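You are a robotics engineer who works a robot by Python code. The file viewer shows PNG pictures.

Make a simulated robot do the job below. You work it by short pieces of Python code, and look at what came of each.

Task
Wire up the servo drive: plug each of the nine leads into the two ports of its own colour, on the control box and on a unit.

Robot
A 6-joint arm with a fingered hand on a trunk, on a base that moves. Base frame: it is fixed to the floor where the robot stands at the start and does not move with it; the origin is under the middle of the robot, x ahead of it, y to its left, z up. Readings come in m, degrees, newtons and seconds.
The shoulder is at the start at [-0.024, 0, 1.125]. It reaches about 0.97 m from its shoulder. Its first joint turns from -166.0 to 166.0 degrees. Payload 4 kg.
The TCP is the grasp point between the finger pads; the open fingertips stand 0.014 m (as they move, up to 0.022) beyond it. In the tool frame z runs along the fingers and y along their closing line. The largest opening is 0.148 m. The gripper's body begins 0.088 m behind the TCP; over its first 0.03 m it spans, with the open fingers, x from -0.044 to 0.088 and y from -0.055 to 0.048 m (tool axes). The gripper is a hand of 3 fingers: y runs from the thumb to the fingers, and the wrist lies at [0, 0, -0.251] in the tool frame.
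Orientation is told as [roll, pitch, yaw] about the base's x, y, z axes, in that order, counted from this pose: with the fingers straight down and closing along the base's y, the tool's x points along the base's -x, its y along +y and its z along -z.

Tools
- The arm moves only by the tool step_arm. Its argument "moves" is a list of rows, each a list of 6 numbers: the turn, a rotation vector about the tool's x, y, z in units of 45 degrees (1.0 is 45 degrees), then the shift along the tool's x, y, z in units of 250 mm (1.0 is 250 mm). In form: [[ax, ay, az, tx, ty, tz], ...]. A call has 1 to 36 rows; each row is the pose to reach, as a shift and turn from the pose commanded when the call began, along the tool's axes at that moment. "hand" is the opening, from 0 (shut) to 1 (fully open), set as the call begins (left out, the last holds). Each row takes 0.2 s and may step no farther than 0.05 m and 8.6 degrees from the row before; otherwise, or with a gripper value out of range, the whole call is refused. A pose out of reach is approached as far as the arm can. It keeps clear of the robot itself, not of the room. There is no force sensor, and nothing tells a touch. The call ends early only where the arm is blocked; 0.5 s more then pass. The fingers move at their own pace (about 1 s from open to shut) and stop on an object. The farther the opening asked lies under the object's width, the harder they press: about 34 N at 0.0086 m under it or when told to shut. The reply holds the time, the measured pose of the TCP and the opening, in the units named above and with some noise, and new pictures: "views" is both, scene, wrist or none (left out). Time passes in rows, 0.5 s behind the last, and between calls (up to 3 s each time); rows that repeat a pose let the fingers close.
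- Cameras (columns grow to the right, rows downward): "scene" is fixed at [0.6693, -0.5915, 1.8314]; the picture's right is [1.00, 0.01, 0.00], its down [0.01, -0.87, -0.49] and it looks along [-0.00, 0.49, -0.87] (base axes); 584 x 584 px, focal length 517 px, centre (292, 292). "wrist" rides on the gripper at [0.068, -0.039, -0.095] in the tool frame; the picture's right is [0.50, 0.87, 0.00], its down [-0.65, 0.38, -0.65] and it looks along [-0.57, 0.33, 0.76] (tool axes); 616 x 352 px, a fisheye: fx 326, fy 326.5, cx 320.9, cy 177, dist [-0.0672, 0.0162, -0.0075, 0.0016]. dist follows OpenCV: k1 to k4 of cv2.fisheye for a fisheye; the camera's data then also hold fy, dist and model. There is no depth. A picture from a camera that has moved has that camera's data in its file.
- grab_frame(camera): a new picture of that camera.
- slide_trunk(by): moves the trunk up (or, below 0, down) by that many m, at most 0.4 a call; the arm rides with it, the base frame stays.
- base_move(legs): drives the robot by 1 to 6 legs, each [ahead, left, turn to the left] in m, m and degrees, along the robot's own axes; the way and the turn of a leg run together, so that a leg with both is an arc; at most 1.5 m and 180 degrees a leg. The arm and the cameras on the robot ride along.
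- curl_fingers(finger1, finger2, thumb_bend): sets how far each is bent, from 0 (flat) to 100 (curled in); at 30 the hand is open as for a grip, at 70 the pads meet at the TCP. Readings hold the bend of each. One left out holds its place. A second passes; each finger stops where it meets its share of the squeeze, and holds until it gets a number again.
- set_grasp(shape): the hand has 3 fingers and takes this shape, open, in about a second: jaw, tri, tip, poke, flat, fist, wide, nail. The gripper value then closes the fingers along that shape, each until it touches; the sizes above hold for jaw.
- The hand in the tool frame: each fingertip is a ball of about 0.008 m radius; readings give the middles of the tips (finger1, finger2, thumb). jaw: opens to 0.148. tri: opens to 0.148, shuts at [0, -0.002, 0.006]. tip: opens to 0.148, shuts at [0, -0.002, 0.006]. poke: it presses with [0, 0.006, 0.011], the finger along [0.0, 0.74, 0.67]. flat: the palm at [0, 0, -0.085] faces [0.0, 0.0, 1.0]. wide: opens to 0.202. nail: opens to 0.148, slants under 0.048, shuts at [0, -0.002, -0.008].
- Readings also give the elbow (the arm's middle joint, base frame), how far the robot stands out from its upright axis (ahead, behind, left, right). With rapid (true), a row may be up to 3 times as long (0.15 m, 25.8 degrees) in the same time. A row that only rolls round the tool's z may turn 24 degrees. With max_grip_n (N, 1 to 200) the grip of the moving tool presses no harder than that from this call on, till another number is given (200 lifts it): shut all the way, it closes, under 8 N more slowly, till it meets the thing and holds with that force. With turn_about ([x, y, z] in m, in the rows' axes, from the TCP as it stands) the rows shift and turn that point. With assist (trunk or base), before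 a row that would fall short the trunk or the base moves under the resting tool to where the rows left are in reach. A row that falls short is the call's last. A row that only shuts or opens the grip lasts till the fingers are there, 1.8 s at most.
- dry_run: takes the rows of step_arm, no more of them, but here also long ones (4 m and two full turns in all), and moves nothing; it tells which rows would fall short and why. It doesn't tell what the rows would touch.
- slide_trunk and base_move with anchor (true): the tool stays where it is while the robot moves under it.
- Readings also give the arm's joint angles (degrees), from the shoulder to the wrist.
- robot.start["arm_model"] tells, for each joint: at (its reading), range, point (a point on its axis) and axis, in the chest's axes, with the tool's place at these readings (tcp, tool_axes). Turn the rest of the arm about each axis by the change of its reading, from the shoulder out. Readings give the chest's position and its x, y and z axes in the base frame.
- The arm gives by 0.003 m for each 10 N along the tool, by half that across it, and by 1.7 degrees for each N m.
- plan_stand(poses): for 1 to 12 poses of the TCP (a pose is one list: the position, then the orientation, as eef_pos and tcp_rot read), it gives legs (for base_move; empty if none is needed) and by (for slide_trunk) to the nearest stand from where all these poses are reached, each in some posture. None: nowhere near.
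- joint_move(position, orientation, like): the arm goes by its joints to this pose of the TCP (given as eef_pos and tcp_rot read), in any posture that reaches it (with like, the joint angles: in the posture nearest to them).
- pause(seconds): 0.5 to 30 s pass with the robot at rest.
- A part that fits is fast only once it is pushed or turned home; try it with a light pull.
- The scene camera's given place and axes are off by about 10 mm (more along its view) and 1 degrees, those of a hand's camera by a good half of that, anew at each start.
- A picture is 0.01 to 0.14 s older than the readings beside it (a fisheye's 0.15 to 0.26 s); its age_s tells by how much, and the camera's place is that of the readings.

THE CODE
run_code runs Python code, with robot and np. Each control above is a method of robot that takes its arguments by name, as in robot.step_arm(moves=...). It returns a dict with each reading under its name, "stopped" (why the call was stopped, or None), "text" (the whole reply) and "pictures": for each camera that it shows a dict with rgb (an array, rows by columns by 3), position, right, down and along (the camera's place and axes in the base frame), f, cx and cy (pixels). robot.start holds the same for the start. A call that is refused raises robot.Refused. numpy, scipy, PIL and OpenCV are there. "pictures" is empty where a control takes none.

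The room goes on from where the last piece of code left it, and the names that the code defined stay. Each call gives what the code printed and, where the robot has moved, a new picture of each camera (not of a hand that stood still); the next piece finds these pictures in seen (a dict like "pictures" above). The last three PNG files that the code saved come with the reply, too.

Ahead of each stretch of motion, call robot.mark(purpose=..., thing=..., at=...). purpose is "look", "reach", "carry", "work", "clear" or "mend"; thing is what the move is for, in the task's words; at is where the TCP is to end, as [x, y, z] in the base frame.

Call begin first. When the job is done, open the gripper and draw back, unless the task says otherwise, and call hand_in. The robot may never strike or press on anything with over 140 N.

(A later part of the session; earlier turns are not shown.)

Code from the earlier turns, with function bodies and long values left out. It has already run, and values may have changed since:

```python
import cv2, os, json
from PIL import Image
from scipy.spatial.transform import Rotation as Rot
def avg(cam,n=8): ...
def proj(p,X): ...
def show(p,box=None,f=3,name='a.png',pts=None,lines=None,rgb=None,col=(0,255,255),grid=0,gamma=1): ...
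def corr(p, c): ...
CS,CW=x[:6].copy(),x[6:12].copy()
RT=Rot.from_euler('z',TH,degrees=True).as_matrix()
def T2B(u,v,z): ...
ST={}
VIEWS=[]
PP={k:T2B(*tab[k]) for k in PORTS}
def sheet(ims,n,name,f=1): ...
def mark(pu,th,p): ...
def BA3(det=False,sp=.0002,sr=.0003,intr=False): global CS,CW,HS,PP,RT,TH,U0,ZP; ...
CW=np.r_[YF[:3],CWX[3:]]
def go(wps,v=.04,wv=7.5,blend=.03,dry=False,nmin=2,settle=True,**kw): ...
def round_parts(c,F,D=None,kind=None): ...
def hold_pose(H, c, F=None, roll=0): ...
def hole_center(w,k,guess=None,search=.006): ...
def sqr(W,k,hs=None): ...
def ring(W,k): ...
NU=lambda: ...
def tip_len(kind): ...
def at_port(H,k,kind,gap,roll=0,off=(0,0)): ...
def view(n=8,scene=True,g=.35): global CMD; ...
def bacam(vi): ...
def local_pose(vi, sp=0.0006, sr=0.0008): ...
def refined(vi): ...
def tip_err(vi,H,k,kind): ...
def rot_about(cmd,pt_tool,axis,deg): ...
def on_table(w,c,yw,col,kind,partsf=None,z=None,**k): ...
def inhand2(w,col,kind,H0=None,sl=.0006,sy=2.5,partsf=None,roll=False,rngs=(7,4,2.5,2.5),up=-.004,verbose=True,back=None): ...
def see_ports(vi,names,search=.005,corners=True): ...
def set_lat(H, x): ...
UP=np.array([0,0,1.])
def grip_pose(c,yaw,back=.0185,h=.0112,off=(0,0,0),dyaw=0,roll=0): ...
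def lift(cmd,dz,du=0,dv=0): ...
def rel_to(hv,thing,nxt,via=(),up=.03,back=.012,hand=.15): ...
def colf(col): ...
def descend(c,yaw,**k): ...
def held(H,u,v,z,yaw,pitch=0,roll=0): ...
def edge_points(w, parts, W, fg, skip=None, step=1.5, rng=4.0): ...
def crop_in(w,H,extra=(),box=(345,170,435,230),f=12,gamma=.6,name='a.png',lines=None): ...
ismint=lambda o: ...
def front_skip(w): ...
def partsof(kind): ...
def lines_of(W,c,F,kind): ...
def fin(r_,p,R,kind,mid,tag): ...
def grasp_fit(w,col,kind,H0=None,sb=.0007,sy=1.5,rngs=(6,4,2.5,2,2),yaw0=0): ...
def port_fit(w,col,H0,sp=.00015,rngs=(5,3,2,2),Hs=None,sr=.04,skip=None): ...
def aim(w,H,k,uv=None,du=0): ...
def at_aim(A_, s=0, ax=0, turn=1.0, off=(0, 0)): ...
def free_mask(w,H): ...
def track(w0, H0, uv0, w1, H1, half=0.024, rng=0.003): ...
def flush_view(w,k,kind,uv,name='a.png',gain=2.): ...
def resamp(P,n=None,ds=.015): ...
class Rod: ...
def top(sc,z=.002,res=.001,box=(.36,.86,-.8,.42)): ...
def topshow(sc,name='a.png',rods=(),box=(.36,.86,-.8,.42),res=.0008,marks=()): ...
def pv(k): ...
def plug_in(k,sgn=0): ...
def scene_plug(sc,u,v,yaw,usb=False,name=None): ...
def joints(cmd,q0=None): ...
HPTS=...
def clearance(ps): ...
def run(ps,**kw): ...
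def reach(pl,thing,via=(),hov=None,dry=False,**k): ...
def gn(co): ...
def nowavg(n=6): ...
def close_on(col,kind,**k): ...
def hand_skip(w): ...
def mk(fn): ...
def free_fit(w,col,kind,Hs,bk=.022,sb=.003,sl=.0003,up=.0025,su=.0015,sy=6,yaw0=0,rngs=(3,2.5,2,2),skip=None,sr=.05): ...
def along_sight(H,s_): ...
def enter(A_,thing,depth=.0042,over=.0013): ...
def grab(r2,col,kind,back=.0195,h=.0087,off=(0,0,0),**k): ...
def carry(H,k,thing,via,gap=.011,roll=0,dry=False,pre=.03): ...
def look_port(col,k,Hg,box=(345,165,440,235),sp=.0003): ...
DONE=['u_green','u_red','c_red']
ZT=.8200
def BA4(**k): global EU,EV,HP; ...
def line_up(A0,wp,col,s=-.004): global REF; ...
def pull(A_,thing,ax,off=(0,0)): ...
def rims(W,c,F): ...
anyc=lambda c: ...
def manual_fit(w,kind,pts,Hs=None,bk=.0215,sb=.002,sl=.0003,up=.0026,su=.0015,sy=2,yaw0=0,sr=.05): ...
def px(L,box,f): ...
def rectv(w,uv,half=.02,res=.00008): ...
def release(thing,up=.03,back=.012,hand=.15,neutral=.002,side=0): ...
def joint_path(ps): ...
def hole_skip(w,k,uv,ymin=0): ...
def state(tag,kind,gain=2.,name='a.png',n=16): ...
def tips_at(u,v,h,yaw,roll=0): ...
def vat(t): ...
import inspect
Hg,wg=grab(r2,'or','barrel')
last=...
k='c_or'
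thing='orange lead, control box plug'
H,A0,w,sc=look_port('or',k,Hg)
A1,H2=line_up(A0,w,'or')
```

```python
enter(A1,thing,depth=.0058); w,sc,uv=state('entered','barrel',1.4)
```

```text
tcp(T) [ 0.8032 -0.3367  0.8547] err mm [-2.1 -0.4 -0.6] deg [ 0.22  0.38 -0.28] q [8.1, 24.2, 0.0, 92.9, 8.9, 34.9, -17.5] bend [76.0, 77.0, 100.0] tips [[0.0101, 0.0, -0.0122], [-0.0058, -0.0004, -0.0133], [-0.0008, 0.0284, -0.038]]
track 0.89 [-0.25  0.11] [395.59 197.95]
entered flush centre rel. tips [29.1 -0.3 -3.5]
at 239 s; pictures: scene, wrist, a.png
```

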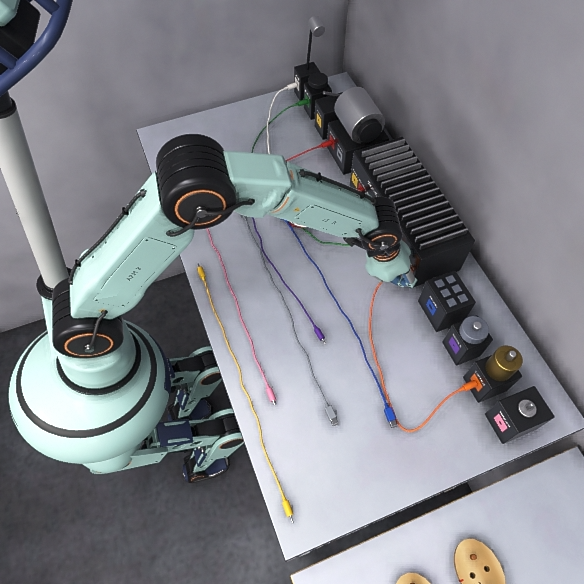

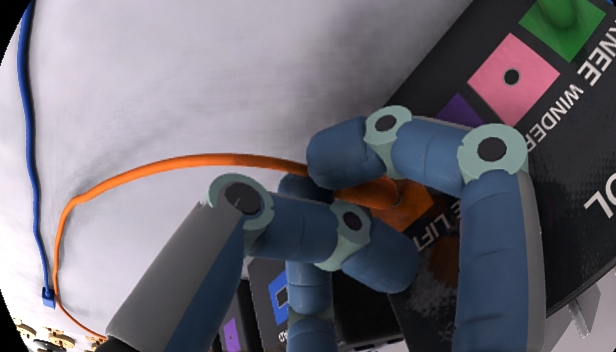

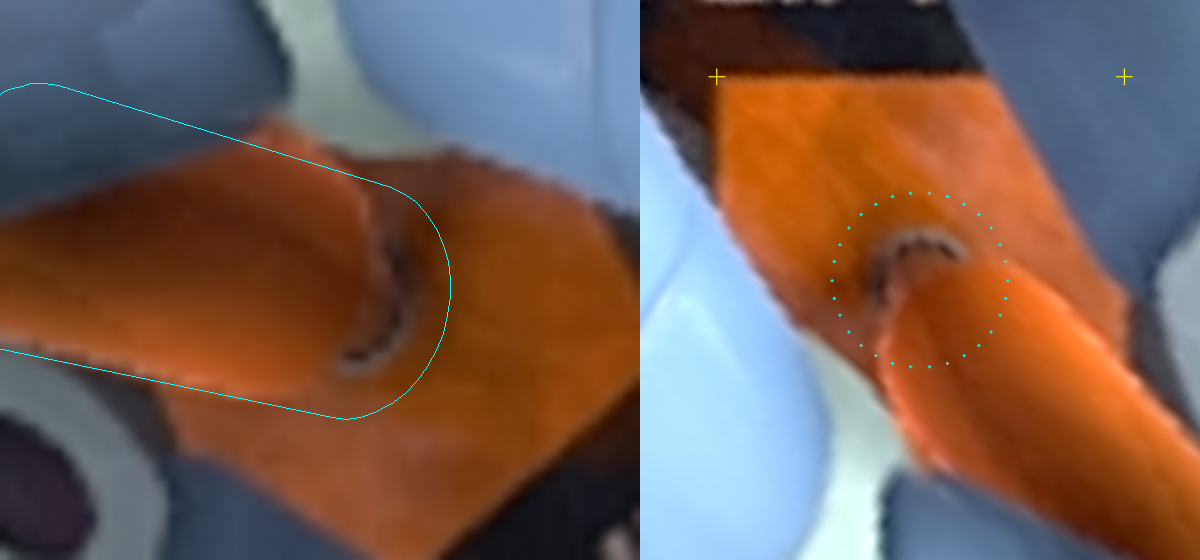

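```python
def tilt_about(cmd,piv,deg):
    # turn the tool about the pinch line (tool x through piv), + leans the hand back from the box
    p,R=cmd; P=p+R@piv; Rr=Rot.from_rotvec(-np.radians(deg)*RT[:,1]).as_matrix(); return P+Rr@(p-P),Rr@R
def nearest(ps,n=3):
    for p,R in ps:
        X=(p+HPTS[:,:3]@R.T)@RT; h=X[:,2]-ZT-HPTS[:,3]; u=U0-X[:,0]-HPTS[:,3]; i=np.argsort(u+(h>.16))[:n]
        print([(HPTS[j].round(3).tolist(),'gap %.4f h %.3f'%(u[j],h[j])) for j in i])
mid=np.array(ST['fingertips'][:2]).mean(0)
g=at_aim(A1,0,.0092+.0065); nearest([g,tilt_about(g,mid,4)])
```

```text
[([-0.048, 0.027, -0.043, 0.011], 'gap -0.0004 h 0.074'), ([-0.034, 0.02, -0.02, 0.009], 'gap 0.0021 h 0.052'), ([0.0, 0.028, -0.039, 0.009], 'gap 0.0025 h 0.072')]
[([-0.048, 0.027, -0.043, 0.011], 'gap 0.0022 h 0.075'), ([-0.034, 0.02, -0.02, 0.009], 'gap 0.0031 h 0.053'), ([0.0, 0.028, -0.039, 0.009], 'gap 0.0048 h 0.073')]
at 239 s; pictures: none, as the robot has not moved
```

```python
off=(.001,0)
go([at_aim(A1,0,.011,off=off),tilt_about(at_aim(A1,0,.0092+.0108,off=off),mid,4)],v=.003,nmin=5,blend=.003)
w,sc,uv=state('pressed','barrel',1.6)
```

```text
tcp(T) [ 0.8143 -0.336   0.8548] err mm [-5.8 -0.9 -1. ] deg [ 0.03  0.49 -0.17] q [8.0, 24.3, 0.0, 93.9, 10.6, 30.1, -19.2] bend [77.0, 78.0, 100.0] tips [[0.0104, -0.0042, -0.0147], [-0.0059, -0.004, -0.0148], [-0.0008, 0.0284, -0.038]]
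track 0.83 [-0.6 -0.7] [374.71 190.28]
pressed flush centre rel. tips [23.2 -1.2 -4.5]
at 241 s; pictures: scene, wrist, a.png
```

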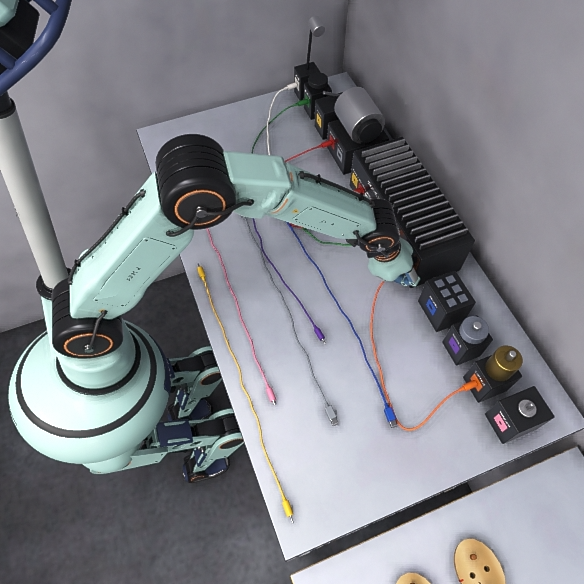

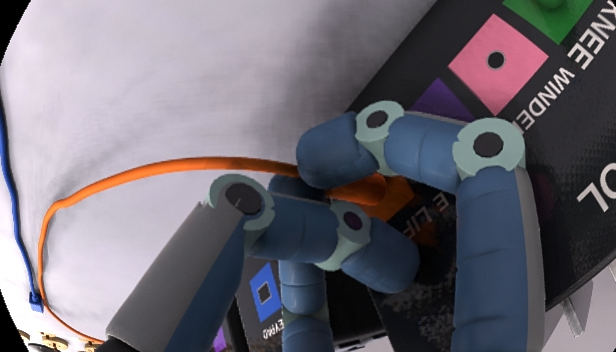

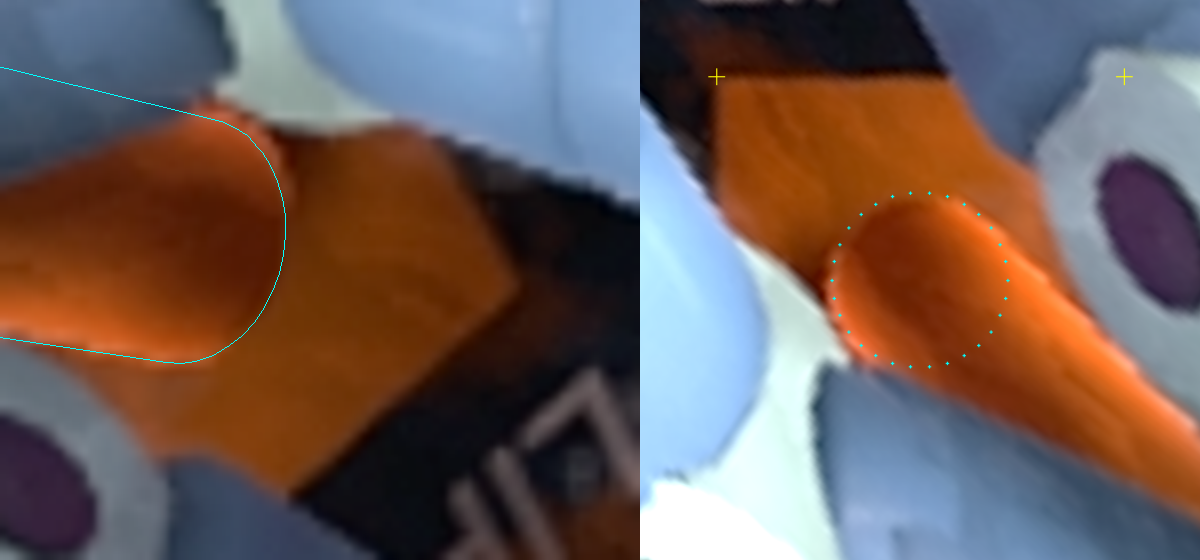

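```python
g=tilt_about(at_aim(A1,0,.0092-.0005,off=off),mid,4); mark('work',thing,g[0]); go([g],v=.006,nmin=4)
w,sc,uv=state('pulled','barrel',1.6)
```

```text
tcp(T) [ 0.8098 -0.3365  0.8557] err mm [ 1.1 -1.4 -0.1] deg [-0.06  0.43 -0.26] q [8.0, 23.2, 0.0, 95.6, 10.9, 29.3, -19.5] bend [75.0, 77.0, 100.0] tips [[0.0105, 0.0006, -0.0132], [-0.0063, -0.0003, -0.0132], [-0.0002, 0.0279, -0.0406]]
track 0.89 [-0.94 -0.12] [381.74 190.67]
pulled flush centre rel. tips [23.1 -1.1 -4.9]
at 242 s; pictures: scene, wrist, a.png
```

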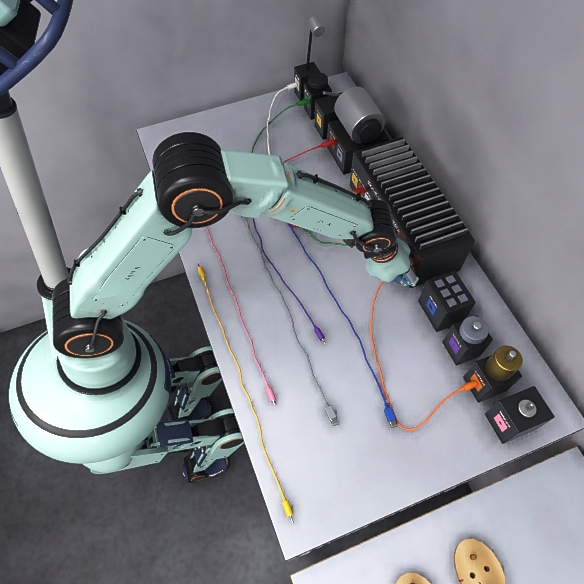

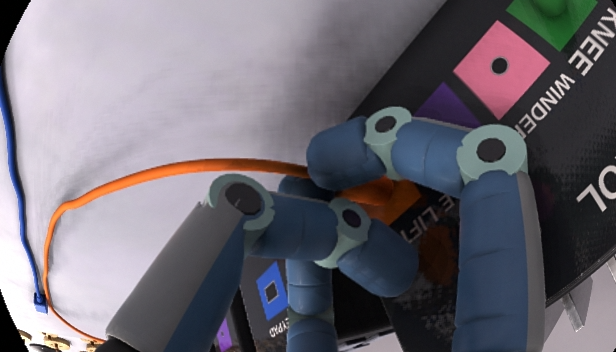

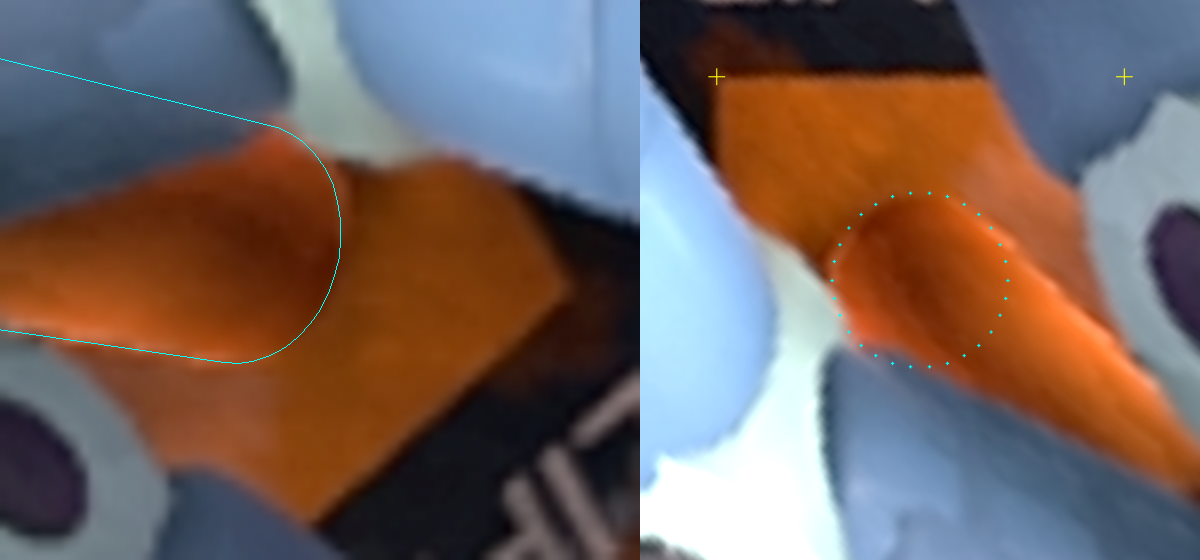

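```python
DONE.append('c_or')
vi,w,sc=view(12,True,None); sc=avg('scene',12)
topshow(sc,'a.png',box=(.52,.86,-.76,-.28),res=.0004)
show(w,(0,200,160,352),6,'b.png')
```

```text
at 242 s; pictures: a.png, b.png
```

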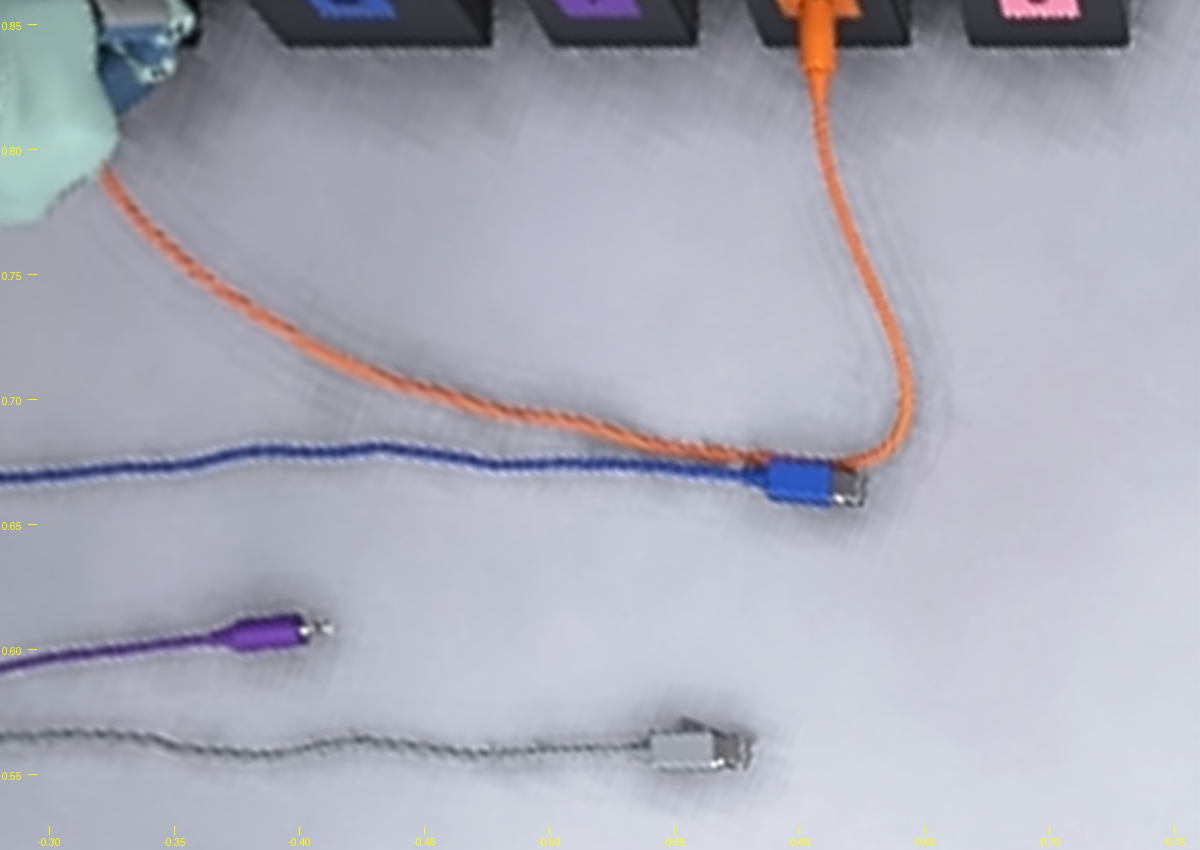

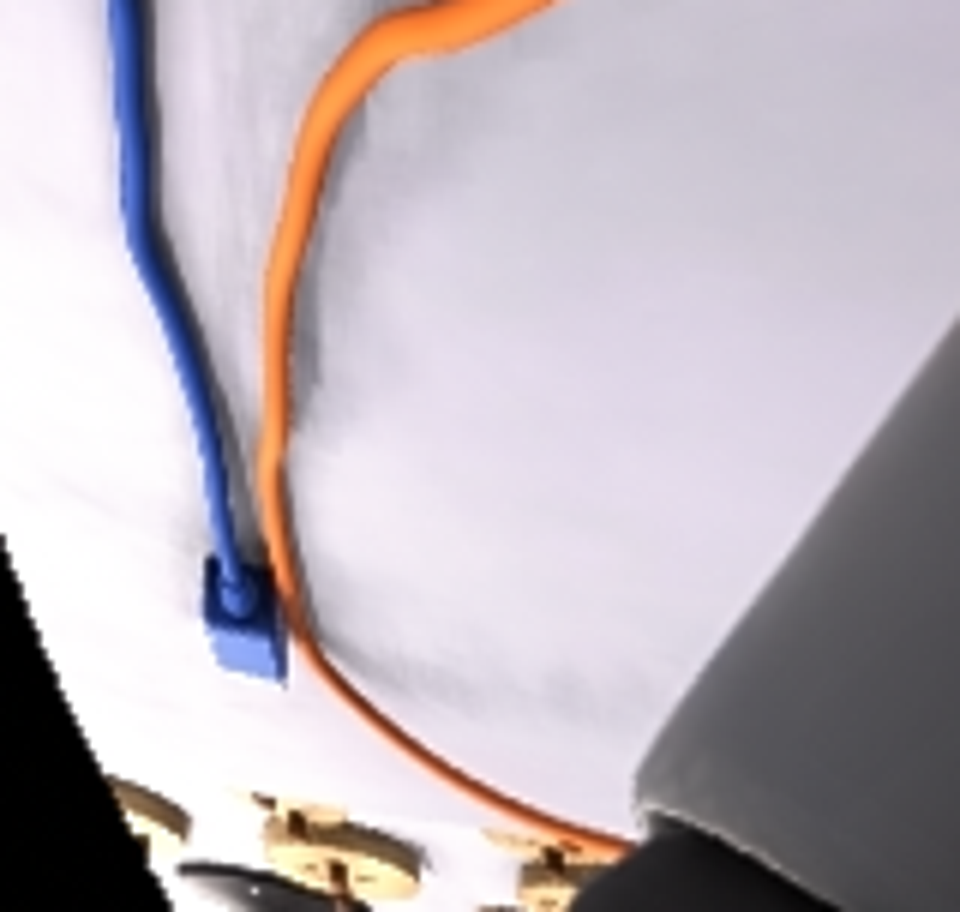

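```python
tg={'blL':T2B(.643,-.057,ZT+.006),'blR':T2B(.667,-.60,ZT+.006),'grL':T2B(.56,-.007,ZT+.006),'grR':T2B(.56,-.555,ZT+.006),'c_bl':PP['c_bl'],'c_grey':PP['c_grey'],'u_bl':PP['u_bl'],'u_grey':PP['u_grey']}
best={}
for n_,X in tg.items():
    L=[]
    for i,(w_,s_) in enumerate(VIEWS):
        try: W=corr(w_,CW)
        except Exception as e: continue
        d=X-W['position']; 
        if d@W['along']<0.2*np.linalg.norm(d): continue
        uv=proj(W,X)[0]
        if 15<uv[0]<600 and 10<uv[1]<342: L.append((round(np.linalg.norm(d),3),i,uv.round(0).tolist()))
    L.sort(); best[n_]=L; print(n_,L[:14])
```

```text
blL [(np.float64(0.266), 21, [71.0, 238.0]), (np.float64(0.285), 94, [59.0, 225.0]), (np.float64(0.357), 105, [597.0, 92.0]), (np.float64(0.357), 106, [596.0, 93.0]), (np.float64(0.396), 22, [84.0, 301.0]), (np.float64(0.4), 36, [67.0, 297.0]), (np.float64(0.401), 37, [58.0, 294.0]), (np.float64(0.401), 38, [58.0, 295.0]), (np.float64(0.401), 43, [59.0, 294.0]), (np.float64(0.401), 44, [59.0, 294.0]), (np.float64(0.403), 39, [53.0, 294.0]), (np.float64(0.404), 41, [51.0, 292.0]), (np.float64(0.404), 42, [53.0, 293.0]), (np.float64(0.406), 28, [57.0, 329.0])]
blR [(np.float64(0.139), 76, [479.0, 112.0]), (np.float64(0.153), 75, [449.0, 89.0]), (np.float64(0.209), 96, [40.0, 307.0]), (np.float64(0.248), 95, [21.0, 286.0]), (np.float64(0.274), 98, [427.0, 255.0]), (np.float64(0.28), 97, [429.0, 227.0]), (np.float64(0.326), 69, [447.0, 252.0]), (np.float64(0.337), 68, [432.0, 240.0]), (np.float64(0.345), 108, [58.0, 301.0]), (np.float64(0.349), 109, [56.0, 299.0]), (np.float64(0.349), 110, [49.0, 298.0]), (np.float64(0.349), 112, [42.0, 303.0]), (np.float64(0.349), 113, [42.0, 303.0]), (np.float64(0.35), 111, [38.0, 304.0])]
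grL [(np.float64(0.371), 22, [16.0, 261.0]), (np.float64(0.427), 93, [21.0, 283.0]), (np.float64(0.536), 2, [563.0, 147.0]), (np.float64(0.56), 1, [479.0, 221.0]), (np.float64(0.642), 0, [458.0, 171.0])]
grR [(np.float64(0.164), 76, [279.0, 259.0]), (np.float64(0.181), 75, [276.0, 230.0]), (np.float64(0.313), 98, [322.0, 320.0]), (np.float64(0.315), 97, [325.0, 292.0]), (np.float64(0.342), 69, [347.0, 307.0]), (np.float64(0.354), 68, [335.0, 293.0]), (np.float64(0.388), 56, [440.0, 266.0]), (np.float64(0.388), 57, [440.0, 266.0]), (np.float64(0.388), 58, [440.0, 266.0]), (np.float64(0.393), 60, [445.0, 267.0]), (np.float64(0.393), 61, [445.0, 267.0]), (np.float64(0.397), 59, [432.0, 253.0]), (np.float64(0.401), 55, [431.0, 253.0]), (np.float64(0.412), 77, [170.0, 303.0])]
c_bl [(np.float64(0.117), 73, [435.0, 135.0]), (np.float64(0.121), 74, [444.0, 137.0]), (np.float64(0.128), 72, [457.0, 140.0]), (np.float64(0.136), 71, [458.0, 149.0]), (np.float64(0.141), 70, [468.0, 150.0]), (np.float64(0.175), 84, [305.0, 289.0]), (np.float64(0.176), 82, [302.0, 289.0]), (np.float64(0.177), 83, [313.0, 289.0]), (np.float64(0.178), 81, [313.0, 287.0]), (np.float64(0.181), 80, [323.0, 287.0]), (np.float64(0.185), 79, [326.0, 286.0]), (np.float64(0.188), 78, [344.0, 283.0]), (np.float64(0.204), 66, [271.0, 300.0]), (np.float64(0.208), 65, [286.0, 298.0])]
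c_grey [(np.float64(0.113), 73, [497.0, 63.0]), (np.float64(0.117), 74, [504.0, 68.0]), (np.float64(0.125), 72, [514.0, 75.0]), (np.float64(0.132), 71, [513.0, 89.0]), (np.float64(0.138), 70, [520.0, 92.0]), (np.float64(0.151), 82, [333.0, 250.0]), (np.float64(0.151), 84, [338.0, 251.0]), (np.float64(0.154), 81, [346.0, 249.0]), (np.float64(0.154), 83, [345.0, 250.0]), (np.float64(0.157), 80, [357.0, 250.0]), (np.float64(0.162), 79, [359.0, 249.0]), (np.float64(0.166), 78, [378.0, 246.0]), (np.float64(0.176), 66, [296.0, 276.0]), (np.float64(0.18), 67, [305.0, 275.0])]
u_bl [(np.float64(0.137), 95, [406.0, 216.0]), (np.float64(0.156), 68, [585.0, 68.0]), (np.float64(0.188), 96, [457.0, 268.0]), (np.float64(0.198), 105, [129.0, 336.0]), (np.float64(0.199), 106, [128.0, 336.0]), (np.float64(0.199), 111, [267.0, 293.0]), (np.float64(0.201), 112, [273.0, 291.0]), (np.float64(0.201), 113, [273.0, 291.0]), (np.float64(0.202), 110, [284.0, 296.0]), (np.float64(0.208), 109, [293.0, 296.0]), (np.float64(0.211), 108, [302.0, 296.0]), (np.float64(0.255), 62, [570.0, 44.0]), (np.float64(0.291), 73, [223.0, 341.0]), (np.float64(0.292), 74, [229.0, 341.0])]
u_grey [(np.float64(0.115), 8, [187.0, 276.0]), (np.float64(0.116), 7, [186.0, 278.0]), (np.float64(0.119), 6, [178.0, 221.0]), (np.float64(0.16), 53, [312.0, 258.0]), (np.float64(0.161), 9, [177.0, 198.0]), (np.float64(0.161), 10, [177.0, 198.0]), (np.float64(0.161), 52, [313.0, 257.0]), (np.float64(0.163), 51, [322.0, 257.0]), (np.float64(0.165), 54, [323.0, 256.0]), (np.float64(0.167), 50, [331.0, 256.0]), (np.float64(0.172), 49, [337.0, 254.0]), (np.float64(0.173), 3, [155.0, 85.0]), (np.float64(0.174), 4, [155.0, 84.0]), (np.float64(0.174), 5, [155.0, 84.0])]
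at 242 s; pictures: none, as the robot has not moved
```

```python
def cropv(i,uv,h=45,f=6,gain=1):
    w_=VIEWS[i][0]; a=np.clip(w_['f32']*gain,0,255).astype(np.uint8); return np.array(show(w_,(uv[0]-h,uv[1]-h,uv[0]+h,uv[1]+h),f,None,rgb=a,grid=10))
sheet([cropv(76,(479,112)),cropv(75,(449,89)),cropv(76,(279,259)),cropv(75,(276,230))],2,'a.png')
def rectp(i,k_,half=.022,res=.0001):
    w_=VIEWS[i][0]; W=corr(w_,CW); g=np.arange(-half,half,res); a,b=np.meshgrid(g,g)
    q=proj(W,PP[k_]-a.reshape(-1,1)*RT[:,1]-b.reshape(-1,1)*UP).reshape(*a.shape,2).astype(np.float32)-.5
    im=cv2.remap(w_['f32'].astype(np.float32),q[...,0],q[...,1],cv2.INTER_CUBIC); im=np.clip(im/np.percentile(im,98),0,1)**.7*255; im=np.ascontiguousarray(im.astype(np.uint8))
    for t in range(0,im.shape[0],50): cv2.line(im,(t+20,0),(t+20,8),(255,255,0)); cv2.line(im,(0,t+20),(8,t+20),(255,255,0))
    return im
sheet([rectp(73,'c_grey'),rectp(70,'c_grey'),rectp(105,'c_bl'),rectp(113,'u_bl'),rectp(6,'u_grey'),rectp(3,'u_grey')],3,'b.png')
sheet([cropv(21,(71,238),30,9),cropv(94,(59,225),30,9),cropv(98,(427,255),30,9),cropv(98,(322,320),30,9)],2,'c.png')
```

```text
at 242 s; pictures: a.png, b.png, c.png
```

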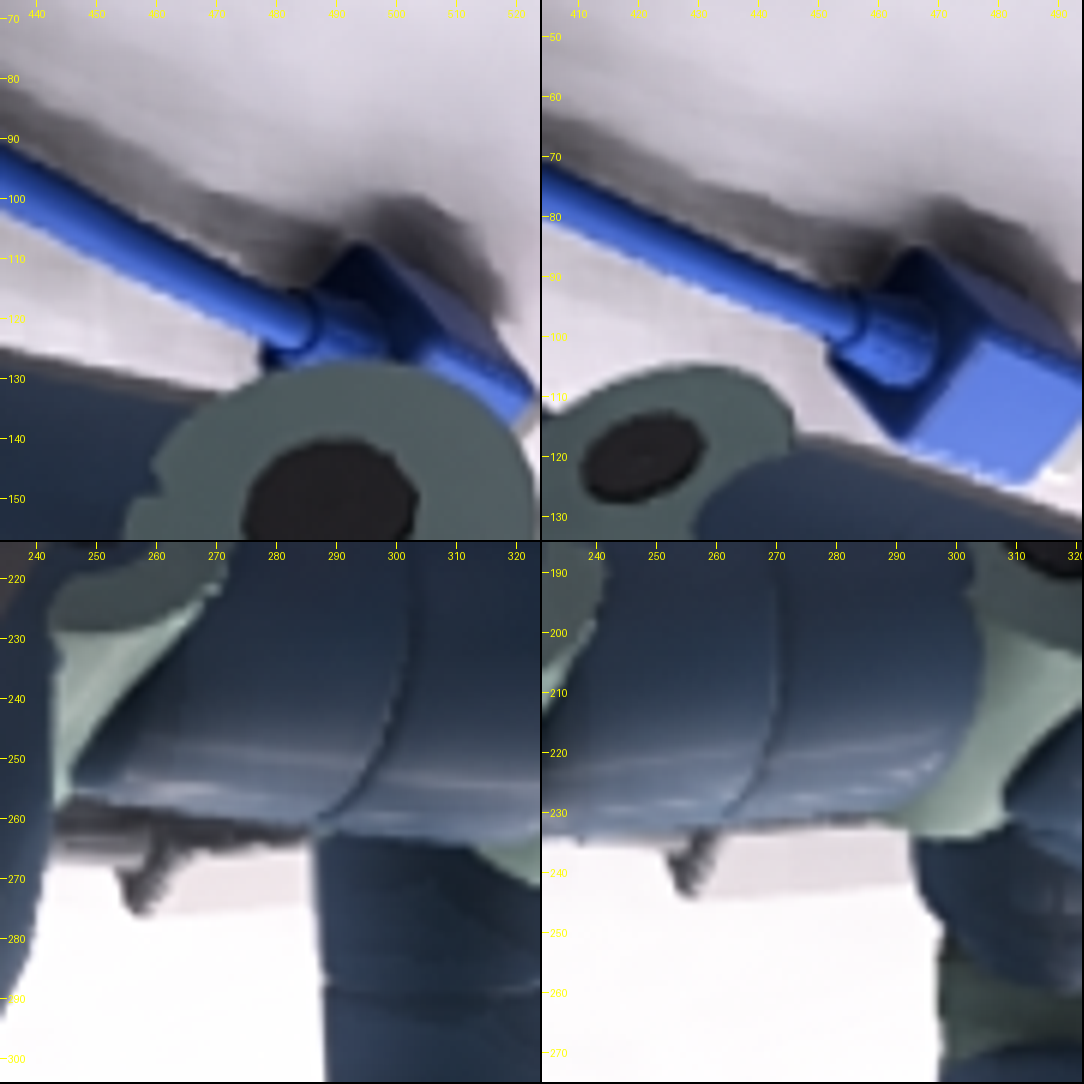

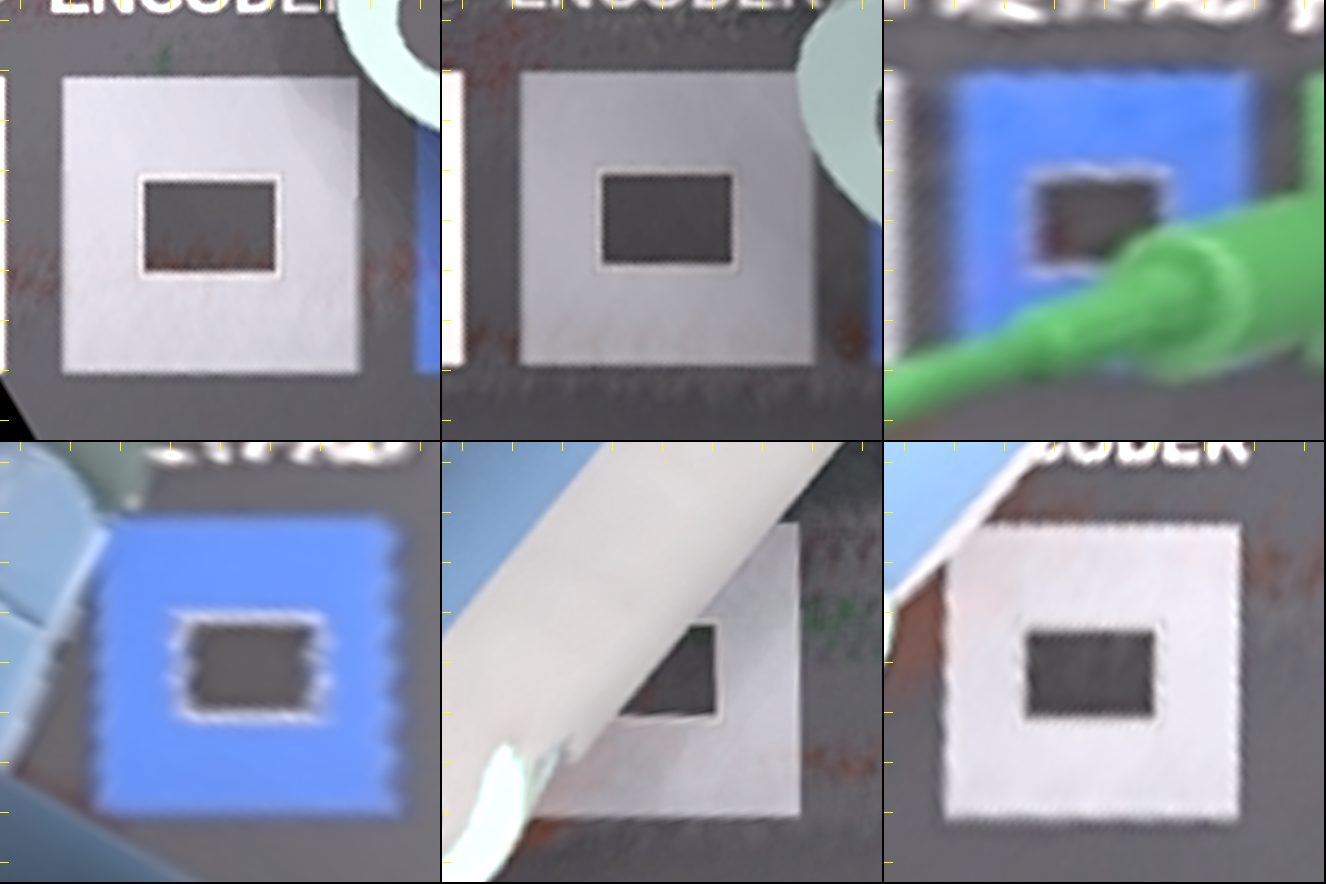

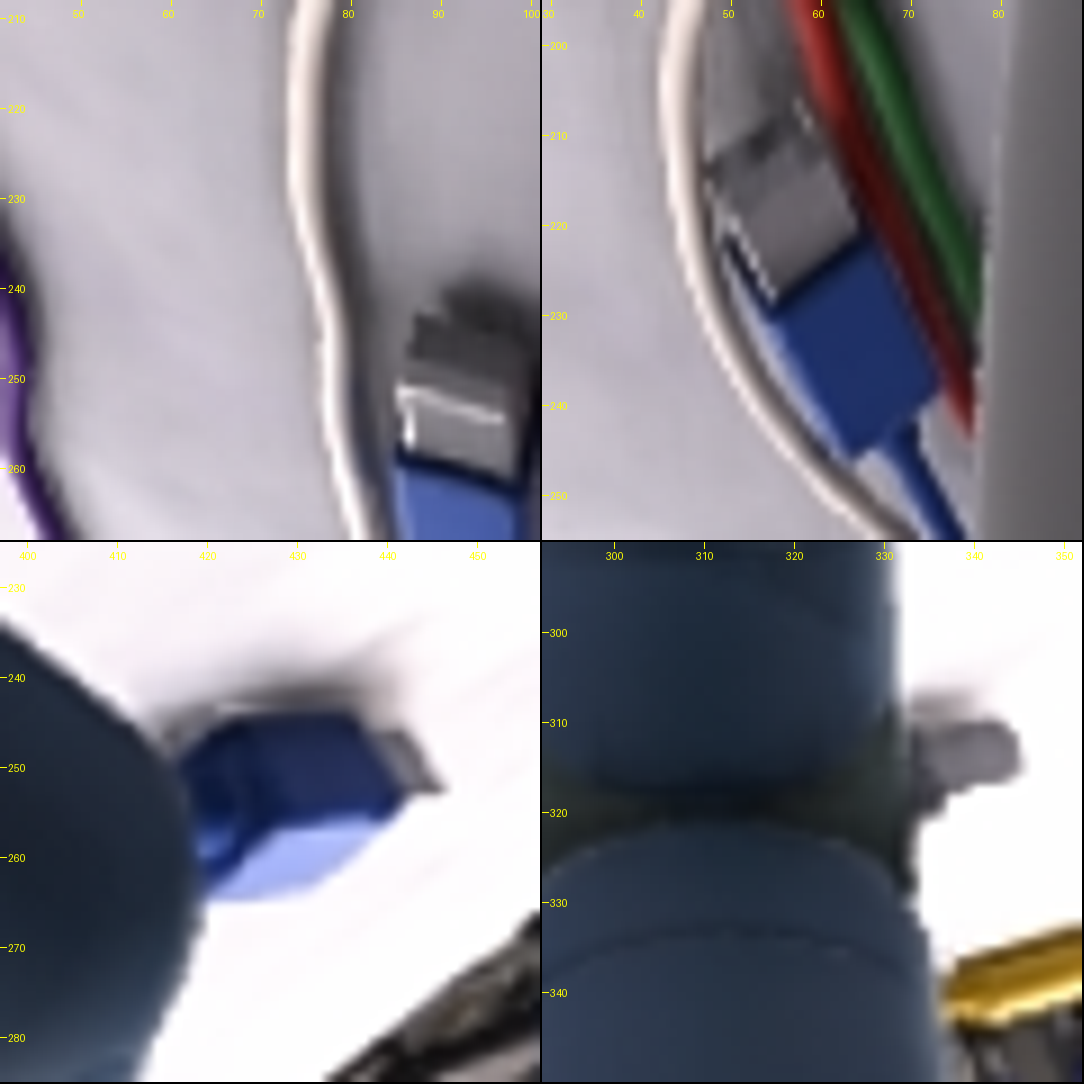

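```python
scs=[s_ for w_,s_ in VIEWS if s_ is not None]; print(len(scs))
S=corr(sc,CS)
def scrop(s_,X,h=22,f=12):
    uv=proj(S,X)[0]; a=np.clip(s_['f32'],0,255).astype(np.uint8); return np.array(show(s_,(uv[0]-h,uv[1]-h,uv[0]+h,uv[1]+h),f,None,rgb=a))
sc2=avg('scene',30)
s0=VIEWS[0][1]
sheet([scrop(sc2,tg['grR']),scrop(sc2,tg['blR']),scrop(s0,tg['grL']),scrop(s0,tg['blL'])],2,'a.png')
show(VIEWS[76][0],None,2,'b.png'); show(VIEWS[75][0],None,2,'c.png')
```

```text
90
at 242 s; pictures: a.png, b.png, c.png
```

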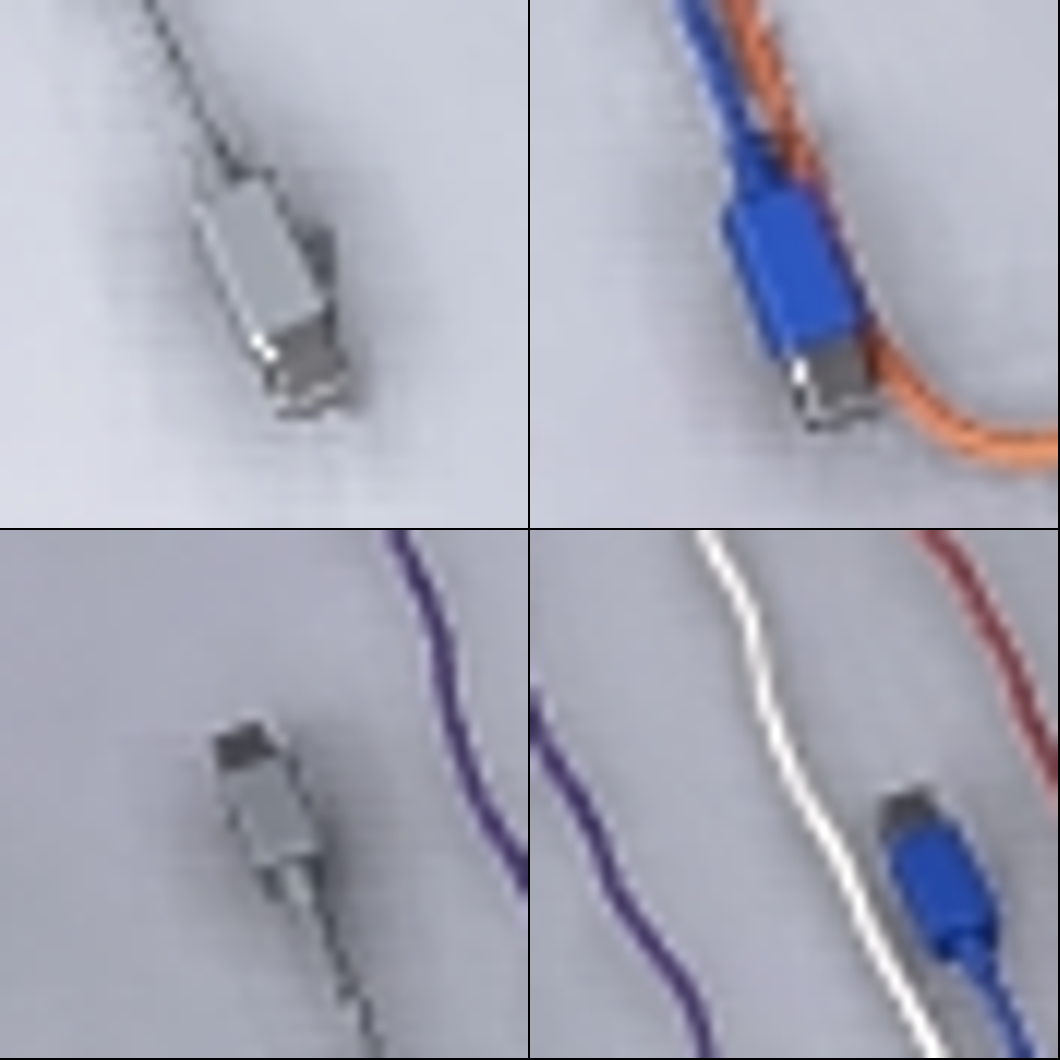

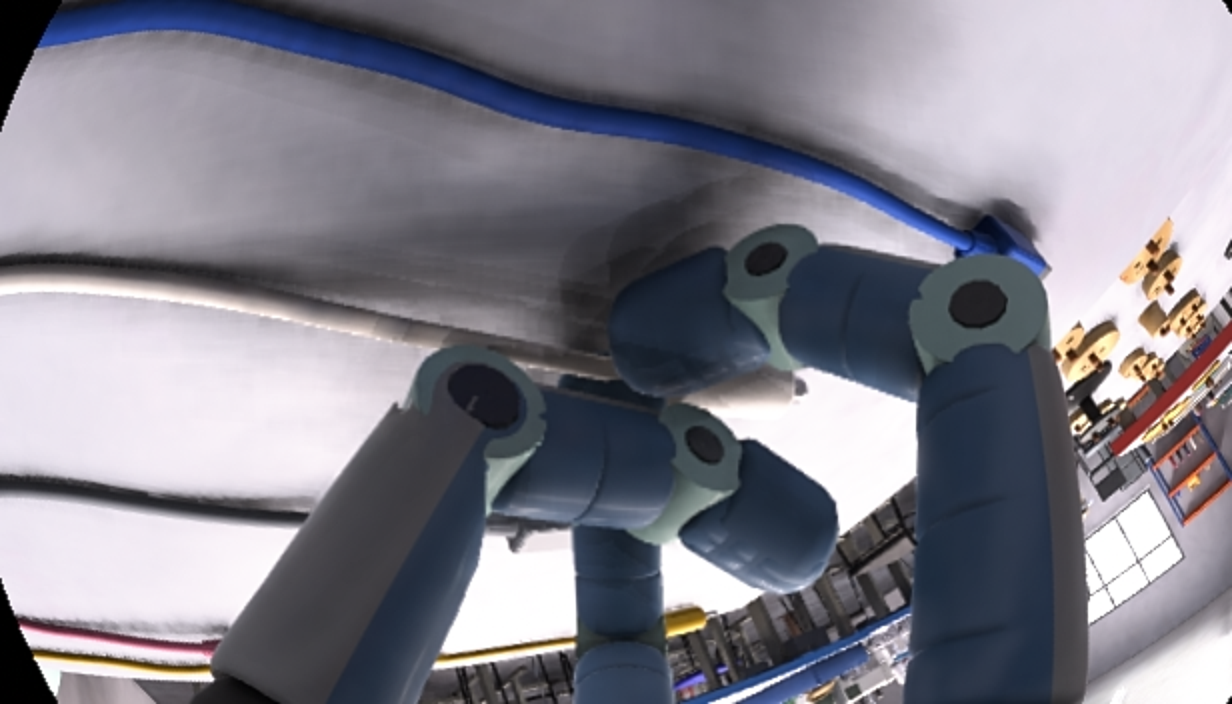

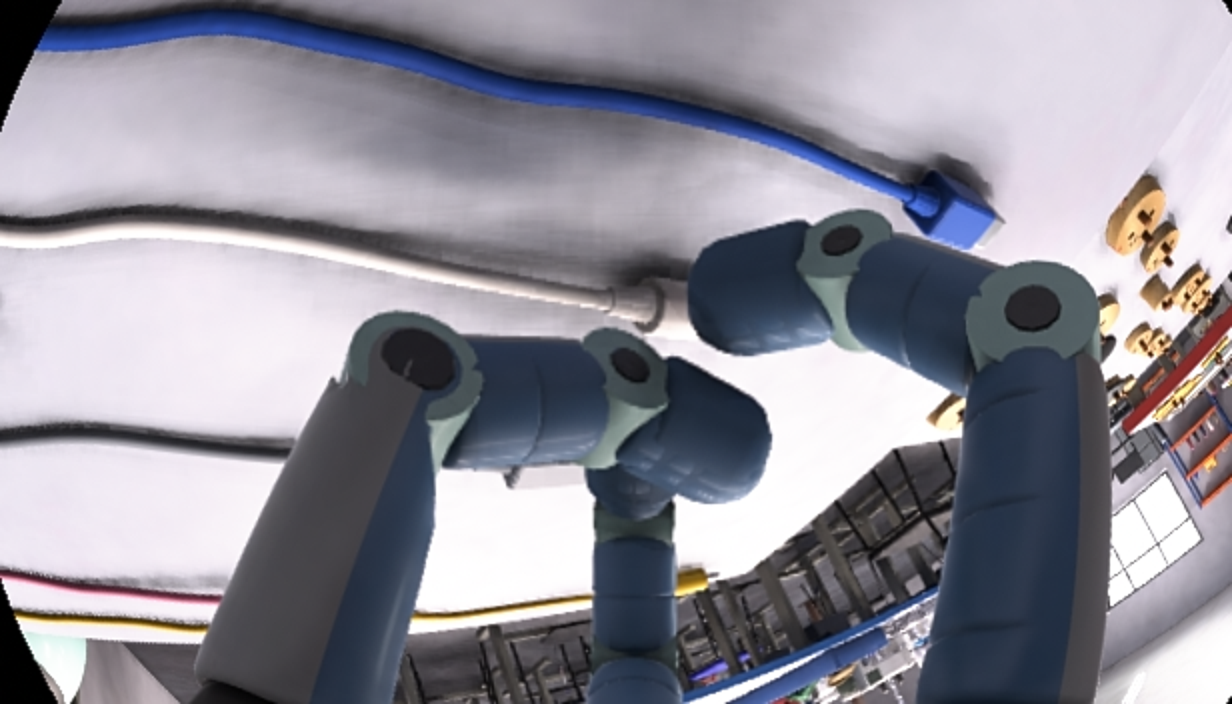

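```python
Image.fromarray(cropv(75,(477,104),32,16)).save('a.png'); Image.fromarray(cropv(98,(430,255),24,20)).save('b.png'); Image.fromarray(cropv(94,(59,228),28,18)).save('c.png')
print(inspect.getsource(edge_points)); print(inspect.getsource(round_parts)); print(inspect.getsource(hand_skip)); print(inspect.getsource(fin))
```

```text
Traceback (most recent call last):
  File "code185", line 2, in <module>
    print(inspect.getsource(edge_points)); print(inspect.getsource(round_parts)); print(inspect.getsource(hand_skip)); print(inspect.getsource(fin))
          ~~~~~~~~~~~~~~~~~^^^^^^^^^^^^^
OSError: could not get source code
at 242 s; pictures: a.png, b.png, c.png
```

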